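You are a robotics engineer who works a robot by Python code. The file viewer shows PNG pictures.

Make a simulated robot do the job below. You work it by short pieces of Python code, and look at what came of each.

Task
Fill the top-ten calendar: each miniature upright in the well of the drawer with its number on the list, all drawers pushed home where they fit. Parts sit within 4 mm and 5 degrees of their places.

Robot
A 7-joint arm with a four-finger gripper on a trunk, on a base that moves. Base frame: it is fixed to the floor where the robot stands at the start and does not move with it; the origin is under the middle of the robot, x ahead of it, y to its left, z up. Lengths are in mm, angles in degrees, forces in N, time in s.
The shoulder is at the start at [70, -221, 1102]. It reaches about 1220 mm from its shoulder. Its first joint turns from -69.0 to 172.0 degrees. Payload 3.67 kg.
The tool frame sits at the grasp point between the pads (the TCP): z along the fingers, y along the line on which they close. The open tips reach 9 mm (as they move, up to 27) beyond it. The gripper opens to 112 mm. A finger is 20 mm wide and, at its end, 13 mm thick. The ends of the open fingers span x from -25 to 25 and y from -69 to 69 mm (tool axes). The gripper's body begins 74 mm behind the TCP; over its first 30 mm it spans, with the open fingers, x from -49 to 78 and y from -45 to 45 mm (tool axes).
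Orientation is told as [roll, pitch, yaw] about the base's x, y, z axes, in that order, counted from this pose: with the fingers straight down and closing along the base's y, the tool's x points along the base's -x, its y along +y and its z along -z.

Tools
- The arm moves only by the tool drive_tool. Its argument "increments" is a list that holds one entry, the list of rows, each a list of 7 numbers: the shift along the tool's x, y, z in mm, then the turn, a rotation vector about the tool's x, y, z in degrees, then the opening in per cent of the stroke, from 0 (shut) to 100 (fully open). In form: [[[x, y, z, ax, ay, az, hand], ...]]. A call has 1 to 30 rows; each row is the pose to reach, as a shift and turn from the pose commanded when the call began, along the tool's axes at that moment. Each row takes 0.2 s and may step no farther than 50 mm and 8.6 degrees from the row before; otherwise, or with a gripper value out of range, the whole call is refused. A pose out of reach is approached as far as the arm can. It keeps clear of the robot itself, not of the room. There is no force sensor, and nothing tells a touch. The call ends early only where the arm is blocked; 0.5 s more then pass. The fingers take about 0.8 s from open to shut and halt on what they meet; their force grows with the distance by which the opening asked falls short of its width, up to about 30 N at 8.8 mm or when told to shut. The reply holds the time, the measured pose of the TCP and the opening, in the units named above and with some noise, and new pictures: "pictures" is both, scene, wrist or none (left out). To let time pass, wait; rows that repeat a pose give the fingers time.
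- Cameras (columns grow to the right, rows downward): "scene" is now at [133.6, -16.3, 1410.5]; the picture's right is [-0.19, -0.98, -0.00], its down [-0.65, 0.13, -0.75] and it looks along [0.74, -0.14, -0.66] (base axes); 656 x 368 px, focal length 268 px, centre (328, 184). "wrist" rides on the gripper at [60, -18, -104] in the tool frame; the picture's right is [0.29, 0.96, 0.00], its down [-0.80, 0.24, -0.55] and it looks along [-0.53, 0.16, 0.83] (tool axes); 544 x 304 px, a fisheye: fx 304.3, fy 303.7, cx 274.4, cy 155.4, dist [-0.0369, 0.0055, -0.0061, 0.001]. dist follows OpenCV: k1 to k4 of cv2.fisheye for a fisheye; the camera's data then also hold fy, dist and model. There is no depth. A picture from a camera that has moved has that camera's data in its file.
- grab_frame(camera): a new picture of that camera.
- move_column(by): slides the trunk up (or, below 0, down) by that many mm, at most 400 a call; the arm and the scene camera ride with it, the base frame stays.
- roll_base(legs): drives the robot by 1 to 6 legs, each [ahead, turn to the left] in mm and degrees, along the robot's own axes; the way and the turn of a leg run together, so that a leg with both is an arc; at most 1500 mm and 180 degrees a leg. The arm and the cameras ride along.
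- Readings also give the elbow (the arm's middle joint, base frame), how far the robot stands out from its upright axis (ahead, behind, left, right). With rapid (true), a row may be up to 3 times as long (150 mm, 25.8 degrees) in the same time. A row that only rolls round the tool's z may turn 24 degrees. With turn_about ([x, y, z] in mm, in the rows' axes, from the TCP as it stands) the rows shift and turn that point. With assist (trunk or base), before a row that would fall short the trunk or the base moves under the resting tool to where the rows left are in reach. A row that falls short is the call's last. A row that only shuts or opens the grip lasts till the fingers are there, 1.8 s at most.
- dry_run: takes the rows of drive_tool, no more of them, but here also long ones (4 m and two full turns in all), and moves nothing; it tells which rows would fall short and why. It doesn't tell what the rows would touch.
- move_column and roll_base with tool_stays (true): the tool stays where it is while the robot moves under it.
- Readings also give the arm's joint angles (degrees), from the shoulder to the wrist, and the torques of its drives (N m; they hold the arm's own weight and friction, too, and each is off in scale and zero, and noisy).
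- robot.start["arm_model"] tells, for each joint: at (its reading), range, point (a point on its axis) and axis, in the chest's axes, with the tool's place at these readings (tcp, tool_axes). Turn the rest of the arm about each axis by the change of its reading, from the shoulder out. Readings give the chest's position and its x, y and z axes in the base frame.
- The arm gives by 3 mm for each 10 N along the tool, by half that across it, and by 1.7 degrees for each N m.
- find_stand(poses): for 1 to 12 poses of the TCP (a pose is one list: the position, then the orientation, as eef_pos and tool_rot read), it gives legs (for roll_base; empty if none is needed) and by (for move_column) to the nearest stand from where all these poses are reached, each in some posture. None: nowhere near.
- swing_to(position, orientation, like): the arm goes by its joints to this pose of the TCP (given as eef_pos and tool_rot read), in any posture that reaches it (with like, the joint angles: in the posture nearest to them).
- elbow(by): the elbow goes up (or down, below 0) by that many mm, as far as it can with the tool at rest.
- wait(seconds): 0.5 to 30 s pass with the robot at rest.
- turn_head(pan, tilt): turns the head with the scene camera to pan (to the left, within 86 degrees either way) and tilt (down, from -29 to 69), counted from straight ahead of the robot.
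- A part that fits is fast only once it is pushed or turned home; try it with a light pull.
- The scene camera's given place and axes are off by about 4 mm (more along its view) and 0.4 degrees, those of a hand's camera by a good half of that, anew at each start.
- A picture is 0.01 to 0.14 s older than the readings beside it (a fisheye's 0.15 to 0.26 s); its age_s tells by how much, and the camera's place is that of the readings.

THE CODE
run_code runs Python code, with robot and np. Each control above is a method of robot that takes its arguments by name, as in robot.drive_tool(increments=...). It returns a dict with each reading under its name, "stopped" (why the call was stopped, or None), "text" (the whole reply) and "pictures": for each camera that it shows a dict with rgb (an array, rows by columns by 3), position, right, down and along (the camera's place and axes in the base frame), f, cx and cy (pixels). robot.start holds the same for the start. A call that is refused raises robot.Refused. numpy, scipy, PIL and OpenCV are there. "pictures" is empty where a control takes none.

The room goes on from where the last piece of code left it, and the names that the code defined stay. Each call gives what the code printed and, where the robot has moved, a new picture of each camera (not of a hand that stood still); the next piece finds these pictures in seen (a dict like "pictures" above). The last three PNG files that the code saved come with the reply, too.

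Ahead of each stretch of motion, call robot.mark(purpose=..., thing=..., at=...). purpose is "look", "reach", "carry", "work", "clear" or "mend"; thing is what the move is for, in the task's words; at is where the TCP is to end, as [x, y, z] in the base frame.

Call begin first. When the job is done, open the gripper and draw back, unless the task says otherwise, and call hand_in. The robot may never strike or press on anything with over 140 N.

Request:
begin()

```text
The code runs in /workdir/runs/start0.
t: 0.0
eef_pos: [509.8, 170.9, 1221.6]
tool_rot: [-0.1, 0.0, 0.0]
gripper_width: 112.0
joint angles: [169.6, -5.3, 43.6, 102.8, -3.7, -66.1, 45.3]
joint torques: [23.51, 11.99, 1.52, -15.71, 0.02, 0.04, -0.09]
elbow: [189.3, -149.7, 1605.4]
trunk travel left (down, up): [-550.0, 290.0]
robot x, y, heading: [-0.4, -0.3, -0.2]
stands out: [576.0, 280.0, 300.0, 300.0]
chest position: [-0.1, -0.1, 1101.2]
chest axes: [[1.0, 0.0, -0.0001], [0.0, 1.0, 0.0001], [0.0001, -0.0001, 1.0]]
head pan, tilt: [-11.0, 41.3]
at 0 s; pictures: scene, wrist
```

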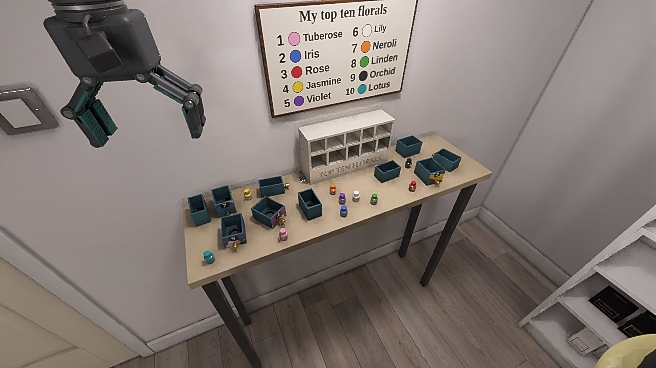

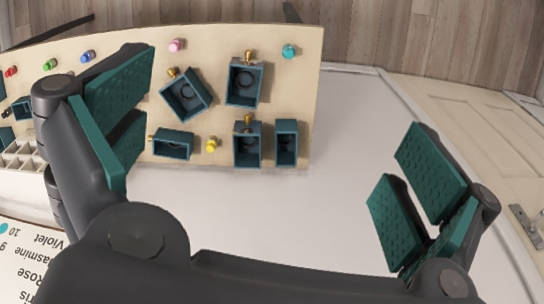

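```python
import json, cv2
from PIL import Image
print(robot.start.keys())
for k,v in robot.start.items():
    if k not in ('pictures','text'): print(k, v)
for c,p in robot.start['pictures'].items():
    print(c,{k:v for k,v in p.items() if k!='rgb'})
def save(img,name,s=1,box=None):
    if box is not None: img=img[box[1]:box[3],box[0]:box[2]]
    if s!=1: img=cv2.resize(img,None,fx=s,fy=s,interpolation=cv2.INTER_CUBIC)
    Image.fromarray(img).save(name)
S0=robot.start['pictures']['scene']; W0=robot.start['pictures']['wrist']
save(S0['rgb'],'a.png',5,(170,90,500,300))
save(W0['rgb'],'b.png',4,(0,0,360,220))
save(S0['rgb'],'c.png',6,(250,0,430,125))
```

```text
dict_keys(['stopped', 'text', 't', 'eef_pos', 'tool_rot', 'gripper_width', 'joint angles', 'joint torques', 'elbow', 'trunk travel left (down, up)', 'robot x, y, heading', 'stands out', 'chest position', 'chest axes', 'head pan, tilt', 'pictures', 'arm_model'])
stopped None
t 0.0
eef_pos [509.8, 170.9, 1221.6]
tool_rot [-0.1, 0.0, 0.0]
gripper_width 112.0
joint angles [169.6, -5.3, 43.6, 102.8, -3.7, -66.1, 45.3]
joint torques [23.51, 11.99, 1.52, -15.71, 0.02, 0.04, -0.09]
elbow [189.3, -149.7, 1605.4]
trunk travel left (down, up) [-550.0, 290.0]
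robot x, y, heading [-0.4, -0.3, -0.2]
stands out [576.0, 280.0, 300.0, 300.0]
chest position [-0.1, -0.1, 1101.2]
chest axes [[1.0, 0.0, -0.0001], [0.0, 1.0, 0.0001], [0.0001, -0.0001, 1.0]]
head pan, tilt [-11.0, 41.3]
arm_model {'at': [169.6, -5.26, 43.62, 102.83, -3.72, -66.06, 45.28], 'range': [[-66.0, 170.0], [-23.0, 147.0], [-147.0, 147.0], [2.0, 144.0], [-164.0, 164.0], [-115.0, 115.0], [-172.0, 172.0]], 'point': [[69.9, -136.1, 0.1], [69.9, -221.4, 0.1], [97.9, -207.1, 152.9], [188.9, -148.5, 502.4], [299.8, -39.9, 473.4], [509.8, 172.0, 341.0], [509.8, 172.0, 286.0]], 'axis': [[0.0, -1.0, 0.0001], [0.9836, 0.0, -0.1805], [0.1797, 0.0917, 0.9794], [-0.6905, 0.7209, 0.0592], [0.6432, 0.6494, -0.4057], [0.7105, -0.7037, 0.0002], [0.0002, -0.0001, -1.0]], 'slides': [False, False, False, False, False, False, False], 'tcp': [509.8, 172.0, 119.5], 'tool_axes': [[-1.0, 0.0001, -0.0002], [0.0001, 1.0, -0.0001], [0.0002, -0.0001, -1.0]]}
scene {'position': array([ 133.6,  -16.3, 1410.5]), 'right': array([-1.901e-01, -9.818e-01, -1.000e-04]), 'down': array([-0.6475,  0.1255, -0.7517]), 'along': array([ 0.738 , -0.1429, -0.6595]), 'f': 267.6, 'cx': 328.0, 'cy': 184.0, 'age_s': 0.026}
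wrist {'position': array([ 450.7,  154.1, 1323.9]), 'right': array([-0.2886,  0.9574,  0.0011]), 'down': array([0.7967, 0.2395, 0.5549]), 'along': array([ 0.531 ,  0.1611, -0.8319]), 'f': 304.3, 'cx': 274.4, 'cy': 155.4, 'fy': 303.7, 'dist': array([-0.0369,  0.0055, -0.0061,  0.001 ]), 'model': 'fisheye', 'age_s': 0.19}
at 0 s; pictures: a.png, b.png, c.png
```

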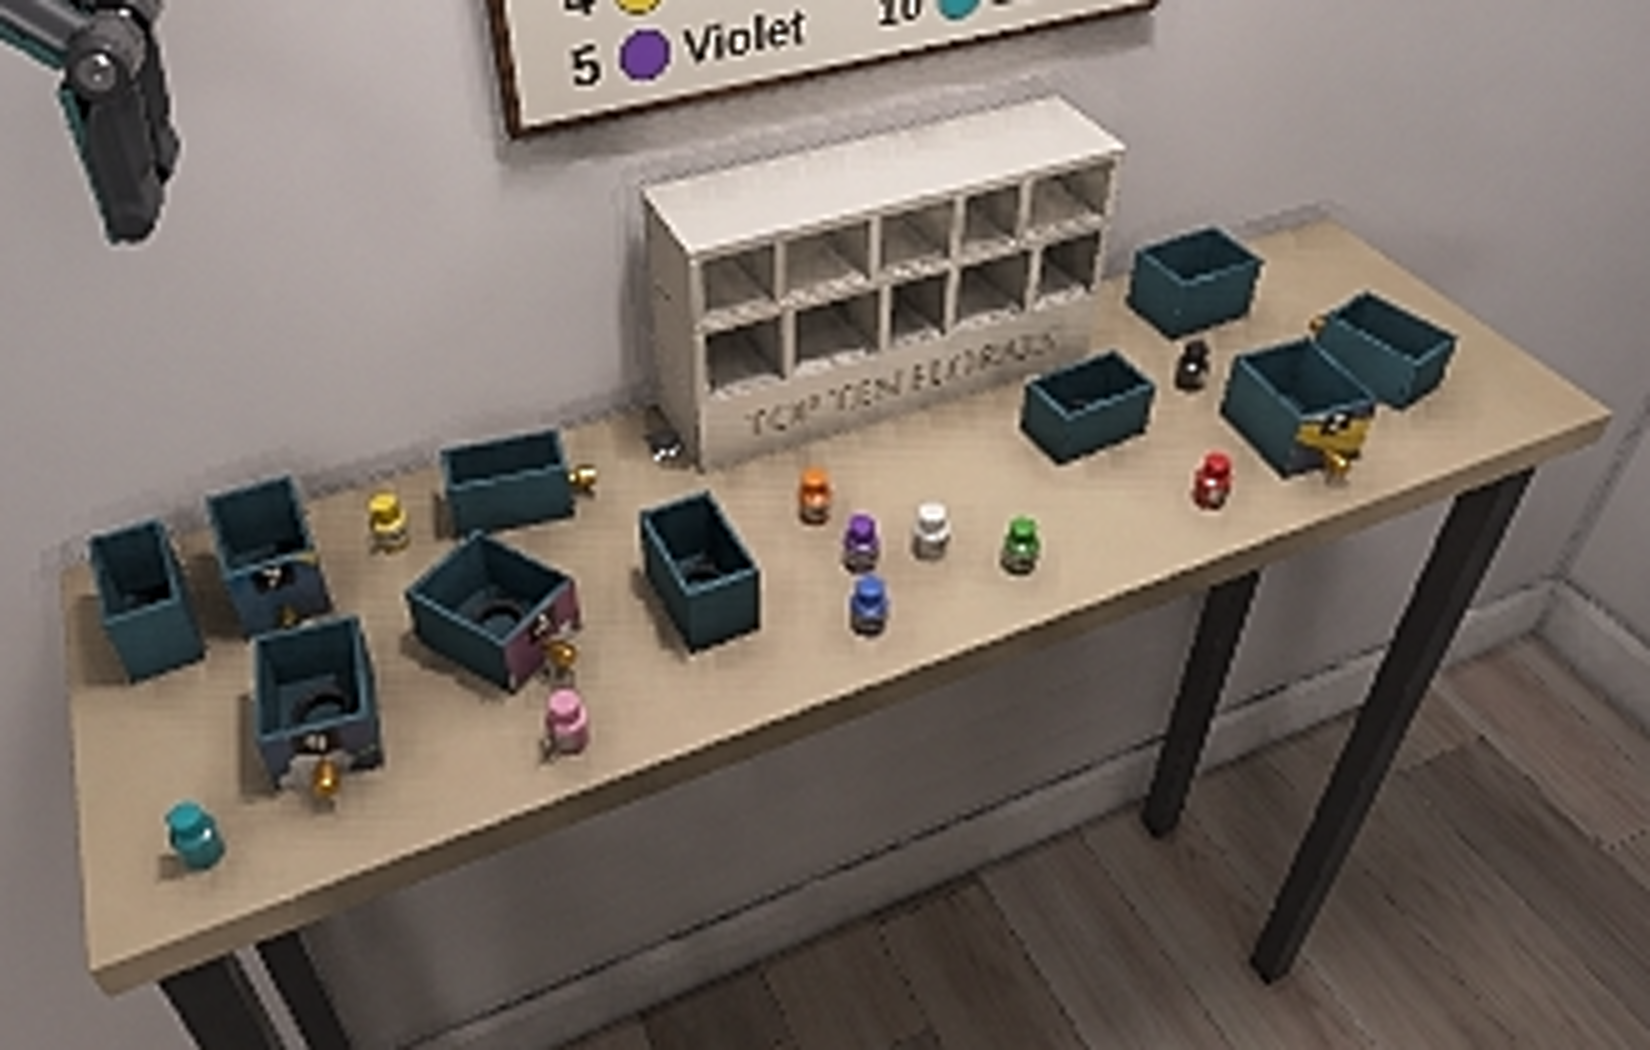

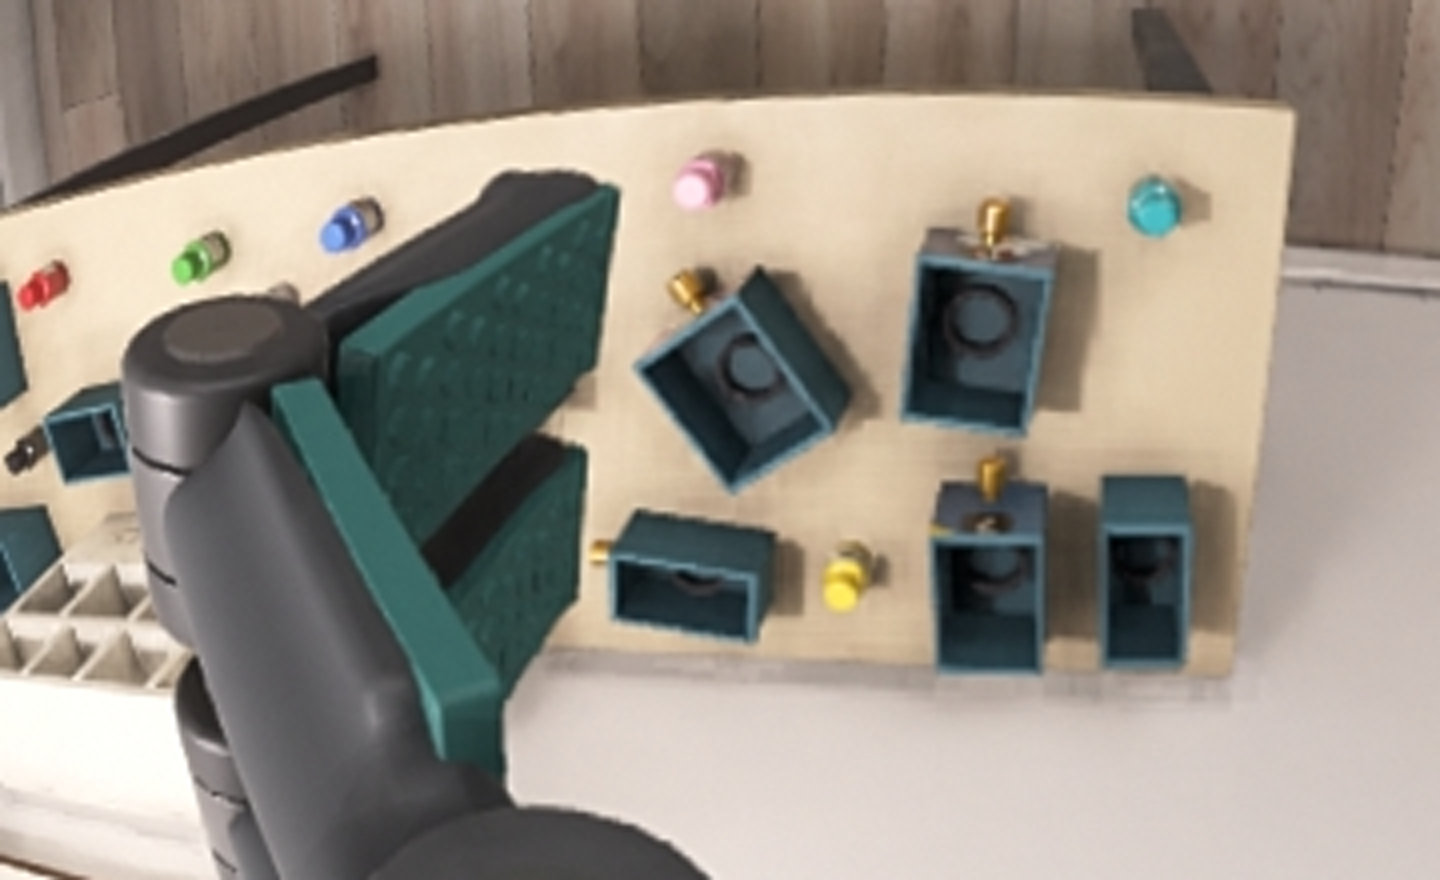

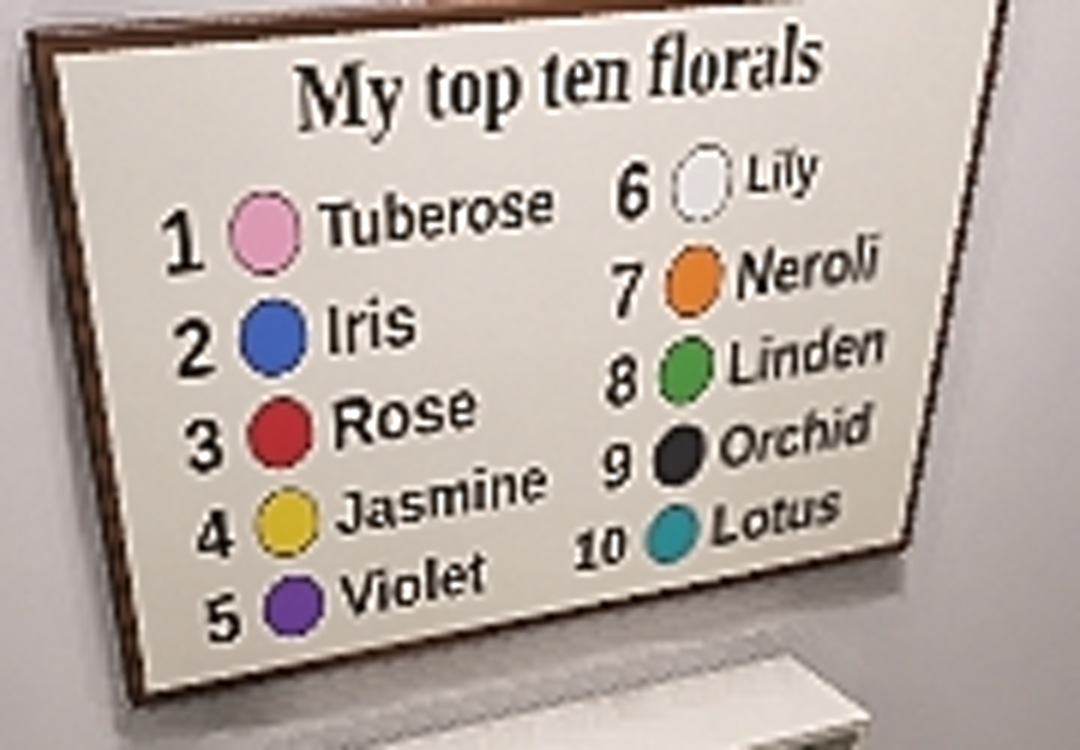

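```python
from scipy.spatial.transform import Rotation as Rot
from scipy.optimize import least_squares
np.set_printoptions(precision=1,suppress=True,linewidth=160)
def camR(p): 
    R=np.array([p['right'],p['down'],p['along']]).T
    u,s,vt=np.linalg.svd(R); return u@vt
def ray(p,uv):
    u,v=uv
    if p.get('model')=='fisheye':
        x=(u-p['cx'])/p['f']; y=(v-p['cy'])/p['fy']; td=np.hypot(x,y); k=p['dist']; th=td
        for i in range(20):
            th=td/(1+k[0]*th**2+k[1]*th**4+k[2]*th**6+k[3]*th**8)
        d=np.array([np.sin(th)*x/max(td,1e-9),np.sin(th)*y/max(td,1e-9),np.cos(th)])
    else:
        d=np.array([(u-p['cx'])/p['f'],(v-p['cy'])/p['f'],1.]); d/=np.linalg.norm(d)
    return np.array(p['position'],float),camR(p)@d
def proj(p,P):
    P=np.asarray(P,float); c=(P-p['position'])@camR(p)
    if p.get('model')=='fisheye':
        r=np.hypot(c[...,0],c[...,1]); th=np.arctan2(r,c[...,2]); k=p['dist']
        td=th*(1+k[0]*th**2+k[1]*th**4+k[2]*th**6+k[3]*th**8); r=np.maximum(r,1e-9)
        return np.stack([p['cx']+p['f']*td*c[...,0]/r,p['cy']+p['fy']*td*c[...,1]/r],-1)
    return np.stack([p['cx']+p['f']*c[...,0]/c[...,2],p['cy']+p['f']*c[...,1]/c[...,2]],-1)
def onz(p,uv,z):
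    o,d=ray(p,uv); return o+d*(z-o[2])/d[2]
def tri(obs):
    A=np.zeros((3,3)); b=np.zeros(3)
    for p,uv in obs:
        o,d=ray(p,uv); M=np.eye(3)-np.outer(d,d); A+=M; b+=M@o
    X=np.linalg.solve(A,b)
    return X,[np.round(proj(p,X)-uv,1) for p,uv in obs]
def sa(u,v): return (170+(u+.5)/5-.5,90+(v+.5)/5-.5)
def wb(u,v): return ((u+.5)/4-.5,(v+.5)/4-.5)
for n,a,b in [('tblFL',(92,968),(1295,112)),('tblBL',(62,570),(1230,675)),('teal',(187,815),(1157,212)),('pink',(565,703),(695,187)),('yellow',(385,503),(842,592)),('blue',(869,587),(336,236)),('green',(1022,526),(184,268)),('red',(1217,463),(30,296)),('rim',(407,597),(830,430)),('rim2',(480,535),(733,490)),('rim3',(574,577),(637,368))]:
    print(n,tri([(S0,sa(*a)),(W0,wb(*b))]))
```

```text
tblFL (array([507.3, 250.8, 821. ]), [array([-2.4,  1. ]), array([-3.1,  0.2])])
tblBL (array([784.2, 319.3, 823. ]), [array([-2. ,  0.8]), array([-2.8,  0.4])])
teal (array([560.1, 205.8, 855. ]), [array([-2.2,  1.1]), array([-3.4,  0.5])])
pink (array([600.5,  20.4, 845.6]), [array([-1.5,  1.5]), array([-3.1,  1.3])])
yellow (array([777.8, 120.3, 846.9]), [array([-1.5,  1.4]), array([-3. ,  1.4])])
blue (array([ 656.1, -160.8,  841.8]), [array([-0.8,  1.3]), array([-2. ,  1.3])])
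green (array([ 687.9, -264.9,  842.1]), [array([-0.7,  1.3]), array([-1.7,  1.3])])
red (array([ 726.1, -411.3,  836.3]), [array([-0.6,  1.3]), array([-1.4,  1.3])])
rim (array([691.8, 102.2, 851.3]), [array([-0.9,  0.8]), array([-1.8,  0.8])])
rim2 (array([736.1,  61.8, 849. ]), [array([-1.2,  1.3]), array([-2.6,  1.3])])
rim3 (array([685.7,   8.9, 852.5]), [array([-1.4,  1.6]), array([-3. ,  1.5])])
at 0 s; pictures: none, as the robot has not moved
```

```python
for z in (805,815):
    print(z)
    P={n:onz(S0,sa(*a),z) for n,a in dict(FL=(92,968),BL=(62,570),FR=(1610,412),BR=(1325,218),cabL=(702,470),cabR=(1092,358)).items()}
    for n in P: print(n,P[n])
    e=P['FL']-P['FR']; print('len',np.linalg.norm(e),'ang',np.degrees(np.arctan2(-e[0],e[1])))
    e=P['cabL']-P['cabR']; print('len',np.linalg.norm(e),'ang',np.degrees(np.arctan2(-e[0],e[1])))
    # cabinet top
    for n,a,b in [('L',(695,255),'cabL'),('R',(1125,148),'cabR')]:
        o,d=ray(S0,sa(*a)); t=((P[b]-o)[:2]@d[:2])/(d[:2]@d[:2]); print(n,o+t*d)
fr=[robot.grab_frame(camera='scene') for i in range(6)]
print(fr[0].keys(), fr[0]['text'])
ims=np.array([f['pictures']['scene']['rgb'] for f in fr]).astype(float)
print(ims.std(0).mean())
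save(ims.mean(0).astype(np.uint8),'a.png',8,(285,100,475,225))
```

```text
805
FL [519.2 253.  805. ]
BL [806.7 324.3 805. ]
FR [ 763.2 -740.6  805. ]
BR [1053.4 -669.7  805. ]
cabL [825.  -87.1 805. ]
cabR [ 896.7 -396.3  805. ]
len 1023.1779598733661 ang 13.795973959030304
len 317.35553102397535 ang 13.071685524885387
L [824.6 -90.5 976.9]
R [ 898.3 -393.1  979.6]
815
FL [512.8 248.6 815. ]
BL [795.6 318.7 815. ]
FR [ 752.8 -728.7  815. ]
BR [1038.2 -658.9  815. ]
cabL [813.5 -86.  815. ]
cabR [ 884.1 -390.   815. ]
len 1006.2798928234345 ang 13.795973959030306
len 312.11431663877346 ang 13.071685524885362
L [813.2 -89.3 984.1]
R [ 885.7 -386.9  986.7]
dict_keys(['stopped', 'text', 'taken', 'pictures']) taken
0.6619314245837806
at 0 s; pictures: a.png
```

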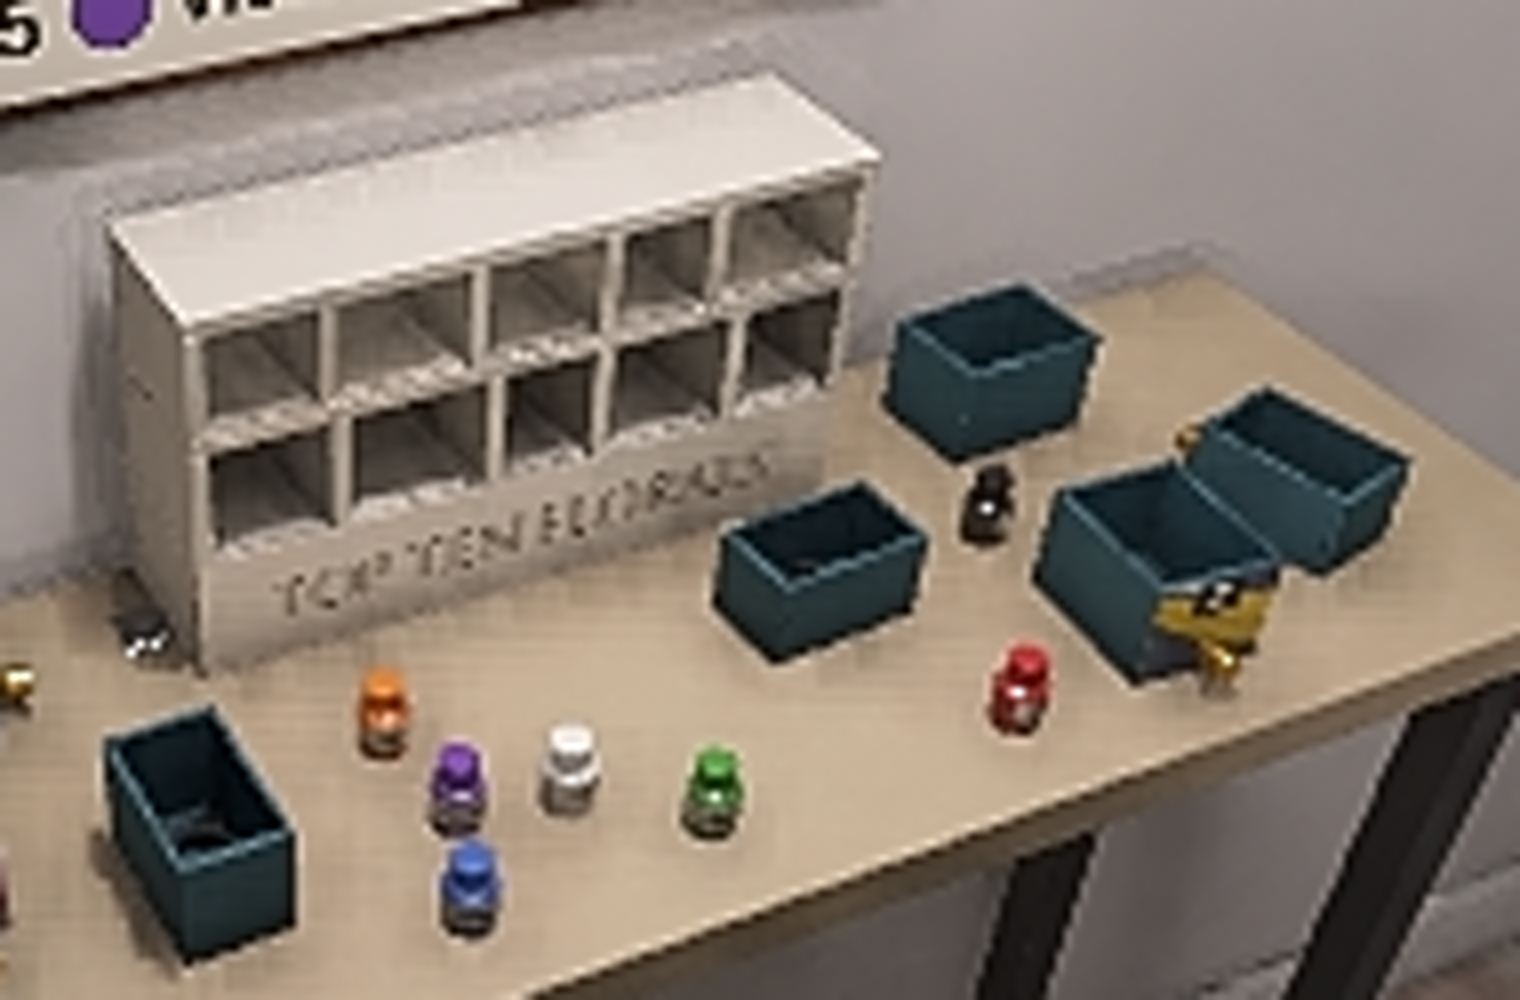

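```python
AM=robot.start['arm_model']
Q0=np.array(AM['at']); RNG=np.array(AM['range']); PT=np.array(AM['point']); AX=np.array(AM['axis']); AX/=np.linalg.norm(AX,axis=1)[:,None]
TCP0=np.array(AM['tcp']); RT0=np.array(AM['tool_axes']).T
def fk(q):
    R=np.eye(3); t=np.zeros(3); pts=[]; axs=[]
    for i in range(7):
        pts.append(R@PT[i]+t); axs.append(R@AX[i])
        Ri=Rot.from_rotvec(AX[i]*np.radians(q[i]-Q0[i])).as_matrix()
        t=R@(PT[i]-Ri@PT[i])+t; R=R@Ri
    return R@TCP0+t,R@RT0,np.array(pts),np.array(axs)
print(np.linalg.norm(PT[3]-PT[1]),np.linalg.norm(PT[5]-PT[3]),np.linalg.norm(TCP0-PT[5]))
RD=np.diag([-1.,1,-1])
def rpy2R(r): return Rot.from_euler('xyz',r,degrees=True).as_matrix()@RD
def R2rpy(R): return Rot.from_matrix(R@RD.T).as_euler('xyz',degrees=True)
def Rz(a): return Rot.from_euler('z',a,degrees=True).as_matrix()
def Ry(a): return Rot.from_euler('y',a,degrees=True).as_matrix()
def Rx(a): return Rot.from_euler('x',a,degrees=True).as_matrix()
TH=13.8
def toT(P): return np.asarray(P,float)@Rz(TH)
def toB(P): return np.asarray(P,float)@Rz(TH).T
for n,uv,z in [('shelf foot',(522,326),0),('corner',(480,218),0),('wall floor',(300,312),0),('wallfloor2',(160,356),0),('leg',(423,286),0),('yellow thing',(600,360),400)]:
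    print(n,toT(onz(S0,uv,z)))
for n,a in dict(A=(128,560),B=(258,525),C=(310,680),D=(492,590),E=(505,460),F=(700,540),G=(1088,388),H=(1197,255),I=(1300,385),J=(1388,328)).items():
    print(n,toT(onz(S0,sa(*a),855)))
help(robot)
```

```text
521.3259057441899 481.40110095428736 221.5
shelf foot [  207.4 -1149.1     0. ]
corner [  814.5 -1533.6     0. ]
wall floor [ 734.9 -169.     0. ]
wallfloor2 [817.9 486.7   0. ]
leg [ 581.6 -840.6    0. ]
yellow thing [   5.9 -972.4  400. ]
A [792.8  73.  855. ]
B [791.6  -0.5 855. ]
C [655.6  -8.1 855. ]
D [ 679.8 -114.1  855. ]
E [ 787.8 -151.9  855. ]
F [ 668.  -237.4  855. ]
G [ 695.2 -531.2  855. ]
H [ 800.5 -703.2  855. ]
I [ 637.6 -664.   855. ]
J [ 663.9 -766.7  855. ]
Help on Robot in module __main__ object:

class Robot(builtins.object)
 |  Methods defined here:
 |
 |  __getattr__(self, name)
 |
 |  __init__(self)
 |      Initialize self.  See help(type(self)) for accurate signature.
 |
 |  ----------------------------------------------------------------------
 |  Data descriptors defined here:
 |
 |  __dict__
 |      dictionary for instance variables
 |
 |  __weakref__
 |      list of weak references to the object
 |
 |  ----------------------------------------------------------------------
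 |  Data and other attributes defined here:
 |
 |  Refused = <class '__main__.Refused'>
at 0 s; pictures: none, as the robot has not moved
```

```python
tgt=toB([160,-200,0]); d=np.hypot(tgt[0],tgt[1]); a=np.degrees(np.arctan2(tgt[1],tgt[0]))
print(tgt,d,a)
robot.mark(purpose='reach',thing='table with the calendar, drawers and miniatures',at=list(toB([670,-29,1221])))
r=robot.roll_base(legs=[[0,a+0.2],[d,0],[0,TH-a]])
print(r['text'])
```

```text
[ 203.1 -156.1    0. ] 256.12496949731394 -37.54019174590991
t: 6.2
eef_pos: [663.0, 121.4, 1222.6]
tool_rot: [0.0, -0.1, 12.6]
gripper_width: 112.0
joint angles: [169.6, -5.3, 43.6, 102.8, -3.7, -66.1, 45.2]
joint torques: [23.65, 12.02, 1.01, -15.48, -0.04, 0.08, -0.25]
elbow: [418.6, -262.5, 1603.5]
trunk travel left (down, up): [-550.0, 290.0]
robot x, y, heading: [200.9, -161.2, 12.7]
stands out: [576.0, 280.0, 300.0, 300.0]
chest position: [202.8, -157.8, 1102.3]
chest axes: [[0.976, 0.2178, -0.0002], [-0.2178, 0.976, -0.0001], [0.0001, 0.0001, 1.0]]
head pan, tilt: [-11.0, 41.3]
at 6 s; pictures: scene, wrist
```

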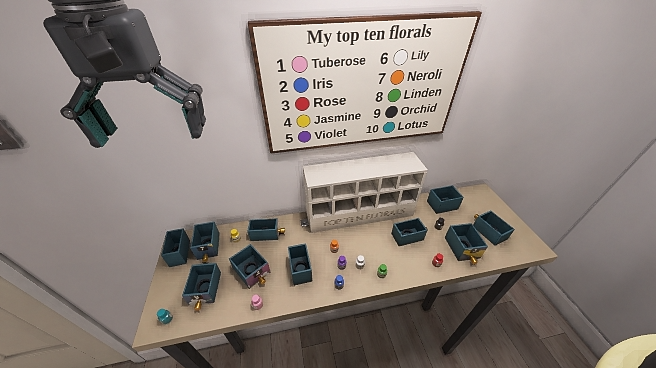

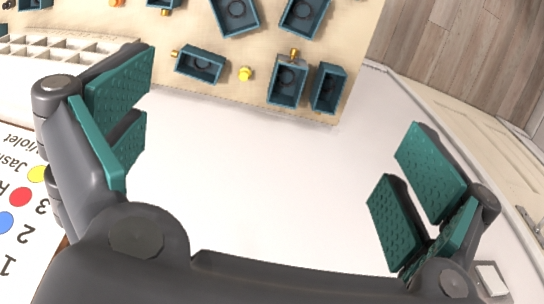

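```python
def grab(cam,n=4):
    fr=[robot.grab_frame(camera=cam)['pictures'][cam] for i in range(n)]
    p=dict(fr[-1]); p['rgb']=np.mean([f['rgb'] for f in fr],0).round().astype(np.uint8)
    for k in ('position','right','down','along'): p[k]=np.mean([f[k] for f in fr],0)
    p['sd']=np.std([f['position'] for f in fr],0)
    return p
S1=grab('scene'); W1=grab('wrist'); R1=r
print(S1['position'],S1['sd'],W1['position'],W1['sd'])
save(S1['rgb'],'a.png',6,(125,200,395,355)); save(S1['rgb'],'b.png',6,(295,140,565,300))
def ik(p,R,q0,elb=None,w=0.02):
    def f(q):
        t,Rr,pts,_=fk(q)
        e=[t-p,300*Rot.from_matrix(Rr@R.T).as_rotvec()]
        e.append(w*(q-q0))
        return np.concatenate(e)
    s=least_squares(f,np.clip(q0,RNG[:,0]+1e-3,RNG[:,1]-1e-3),bounds=(RNG[:,0],RNG[:,1]))
    return s.x,np.linalg.norm(s.fun[:6])
CH=np.array(r['chest position']); CR=np.array(r['chest axes']).T
print(toT(CH),toT(r['eef_pos']))
for dz in (0,-100,-200):
  print('dz',dz)
  for P,yaw,pit in [([790,73,860],0,0),([650,-400,850],0,0),([660,-770,860],0,0),([750,-430,900],0,-30),([750,-430,970],0,-30),([750,-300,970],0,-60),([750,-560,970],0,-60)]:
    p=CR.T@(toB(P)-CH-[0,0,dz]); R=CR.T@Rz(TH+yaw)@Ry(pit)@RD
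    q,e=ik(p,R,Q0); print(P,pit,q,round(e,1),toT(CR@fk(q)[2][3]+CH+[0,0,dz]))
```

```text
[ 336.5 -144.5 1410.5] [0. 0. 0.] [ 607.8   91.5 1324.5] [0. 0. 0.]
[ 159.3 -201.6 1102.3] [ 672.8  -40.3 1222.6]
dz 0
[790, 73, 860] 0 [134.8 -23.   38.3  91.  -19.4 -42.3  55.6] 0.0 [ 582.8 -207.9 1413. ]
[650, -400, 850] 0 [149.5   3.    6.5 138.1 -26.8 -13.1  29. ] 0.0 [ 519.  -453.9 1531.5]
[660, -770, 860] 0 [161.1  37.6 -24.1 121.1 -47.  -32.5   2.8] 0.0 [ 379.9 -756.8 1472.8]
[750, -430, 900] -30 [153.1  -5.2  -2.  139.7 -17.4  17.4  18.9] 0.0 [ 492.2 -383.8 1547.9]
[750, -430, 970] -30 [162.6  -2.3  -0.6 139.2 -21.9   7.1  22. ] 0.0 [ 415.2 -407.8 1587.3]
[750, -300, 970] -60 [159.6 -23.   15.1 144.   15.2  44.9  13.8] 21.8 [ 427.8 -216.7 1535.1]
[750, -560, 970] -60 [158.9  22.  -14.5 144.  -17.6  45.2 -12.2] 18.0 [ 425.3 -631.9 1536.5]
dz -100
[790, 73, 860] 0 [144.7 -23.   38.   90.3  -8.  -49.   47.2] 0.0 [ 524.2 -206.7 1369.2]
[650, -400, 850] 0 [161.6  10.3  10.2 137.5 -27.7 -28.5  30.2] 0.0 [ 418.6 -515.  1477.7]
[660, -770, 860] 0 [170.   31.8 -25.8 120.4 -36.5 -41.1  -5.8] 0.0 [ 326.1 -714.2 1423.7]
[750, -430, 900] -30 [166.4  -0.6   0.2 138.5 -23.9   2.3  23.4] 0.0 [ 382.8 -421.9 1499.1]
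[750, -430, 970] -30 [170.   28.1  16.2 135.9 -79.  -31.8  70.9] 0.0 [ 334.5 -662.8 1452.8]
[750, -300, 970] -60 [ 144.8   32.1   48.1  144.  -130.   -68.6  120.3] 13.8 [ 501.2 -683.9 1360.1]
[750, -560, 970] -60 [ 163.3   83.4   27.8  144.  -130.7  -61.2   69.3] 10.4 [ 266.5 -940.1 1066.9]
dz -200
[790, 73, 860] 0 [150.6 -20.3  39.7  87.4  -5.4 -57.8  45.3] 0.0 [ 488.3 -227.2 1306.4]
[650, -400, 850] 0 [170.   21.1  16.9 134.1 -32.4 -46.8  36.4] 0.0 [ 340.  -604.5 1377.8]
[660, -770, 860] 0 [170.   15.3 -32.5 117.2  -9.9 -46.5 -29.2] 0.0 [ 337.8 -582.6 1386.1]
[750, -430, 900] -30 [170.   35.   21.9 134.4 -77.  -41.   67.8] 0.0 [ 327.1 -713.7 1323.8]
[750, -430, 970] -30 [170.   42.7  31.7 130.1 -71.6 -54.5  62. ] 0.0 [ 316.5 -764.8 1286.5]
[750, -300, 970] -60 [ 158.    34.1   48.4  141.8 -117.1  -61.6  111.4] 0.0 [ 407.9 -697.6 1306.8]
[750, -560, 970] -60 [ 170.    79.7   34.6  141.3 -116.7  -64.7   65. ] 0.0 [ 262.9 -933.4 1008.9]
at 6 s; pictures: a.png, b.png
```

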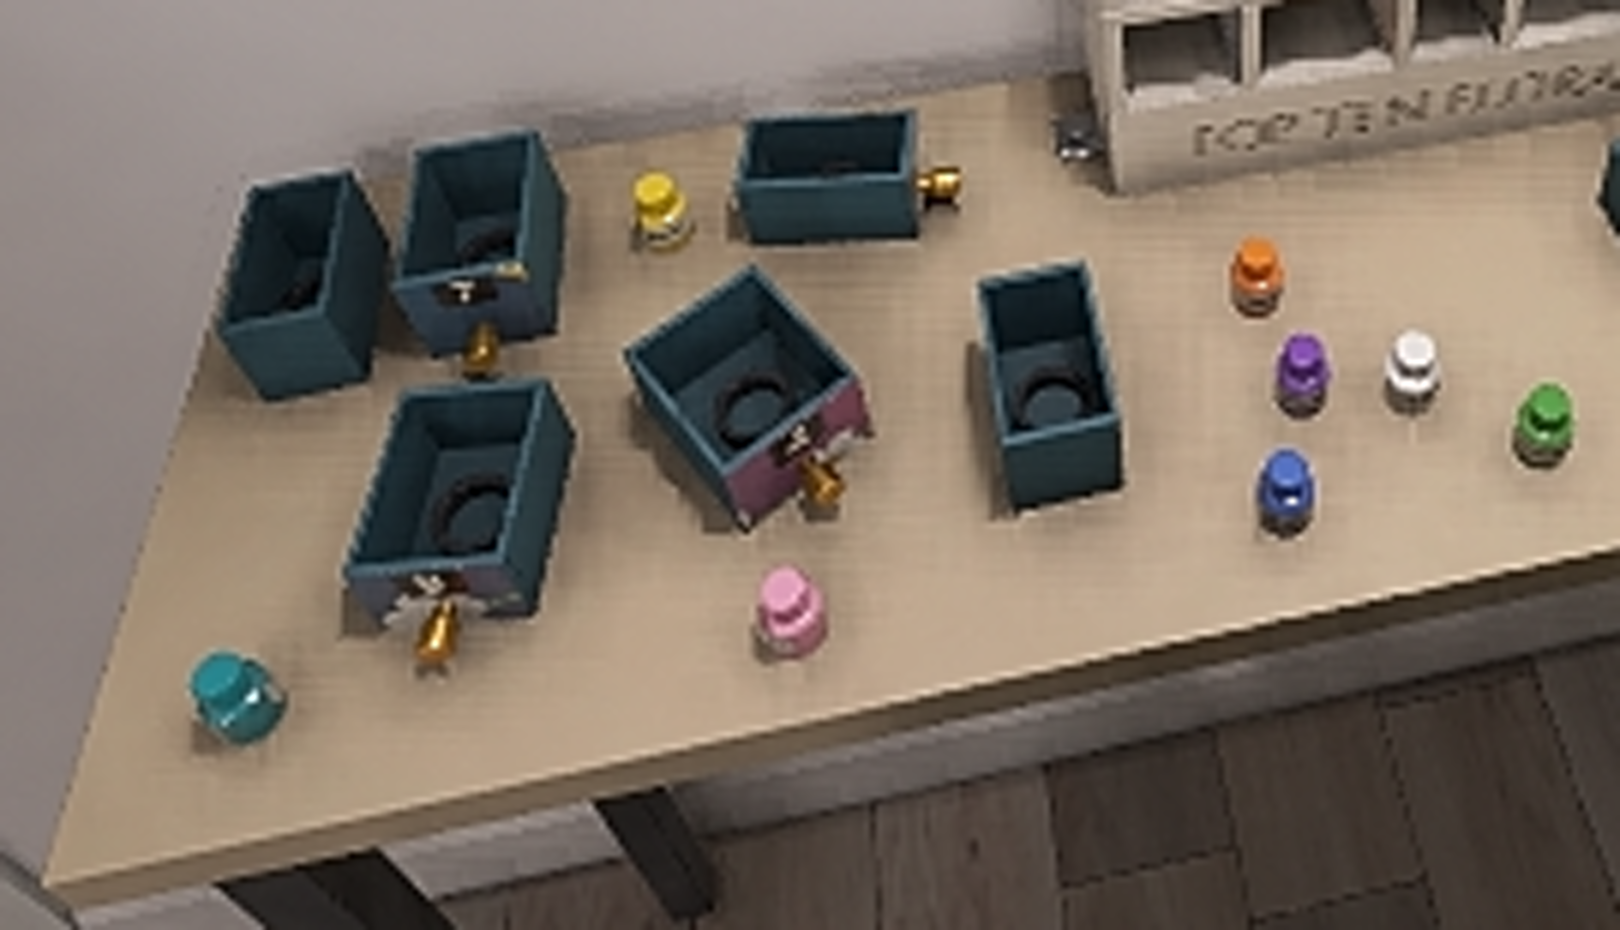

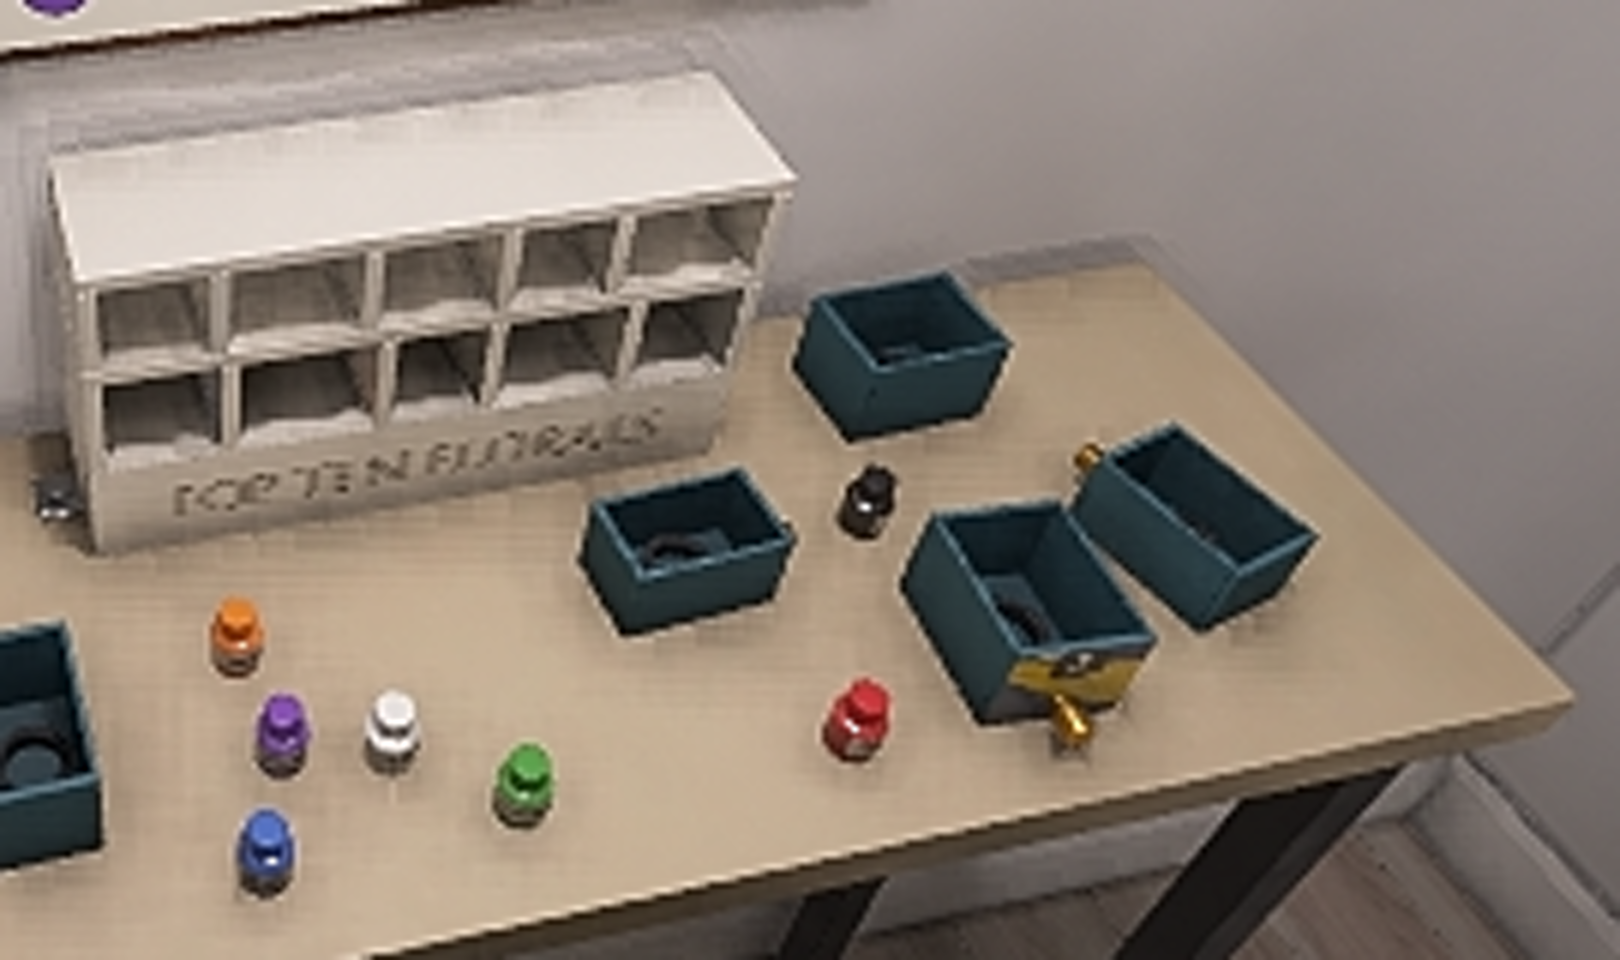

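```python
robot.mark(purpose='look',thing='drawers and their numbers',at=[663,121,1022])
r=robot.move_column(by=-200); print(r['text'])
S2=grab('scene'); W2=grab('wrist'); R2=r
save(S2['rgb'],'a.png',5,(70,130,400,320)); save(S2['rgb'],'b.png',5,(290,70,620,260)); save(W2['rgb'],'c.png',3)
```

```text
t: 9.2
eef_pos: [663.1, 119.4, 1021.2]
tool_rot: [0.0, -0.1, 12.5]
gripper_width: 112.0
joint angles: [169.7, -5.3, 43.6, 102.9, -3.6, -66.0, 45.2]
joint torques: [23.67, 11.37, 1.68, -15.87, -0.02, 0.13, -0.13]
elbow: [419.7, -260.5, 1406.2]
trunk travel left (down, up): [-350.0, 490.0]
robot x, y, heading: [200.9, -161.2, 12.6]
stands out: [575.0, 280.0, 300.0, 300.0]
chest position: [202.0, -158.7, 903.2]
chest axes: [[0.9761, 0.2172, -0.0002], [-0.2172, 0.9761, 0.0], [0.0002, 0.0, 1.0]]
head pan, tilt: [-11.0, 41.3]
at 9 s; pictures: scene, wrist, a.png, b.png, c.png
```

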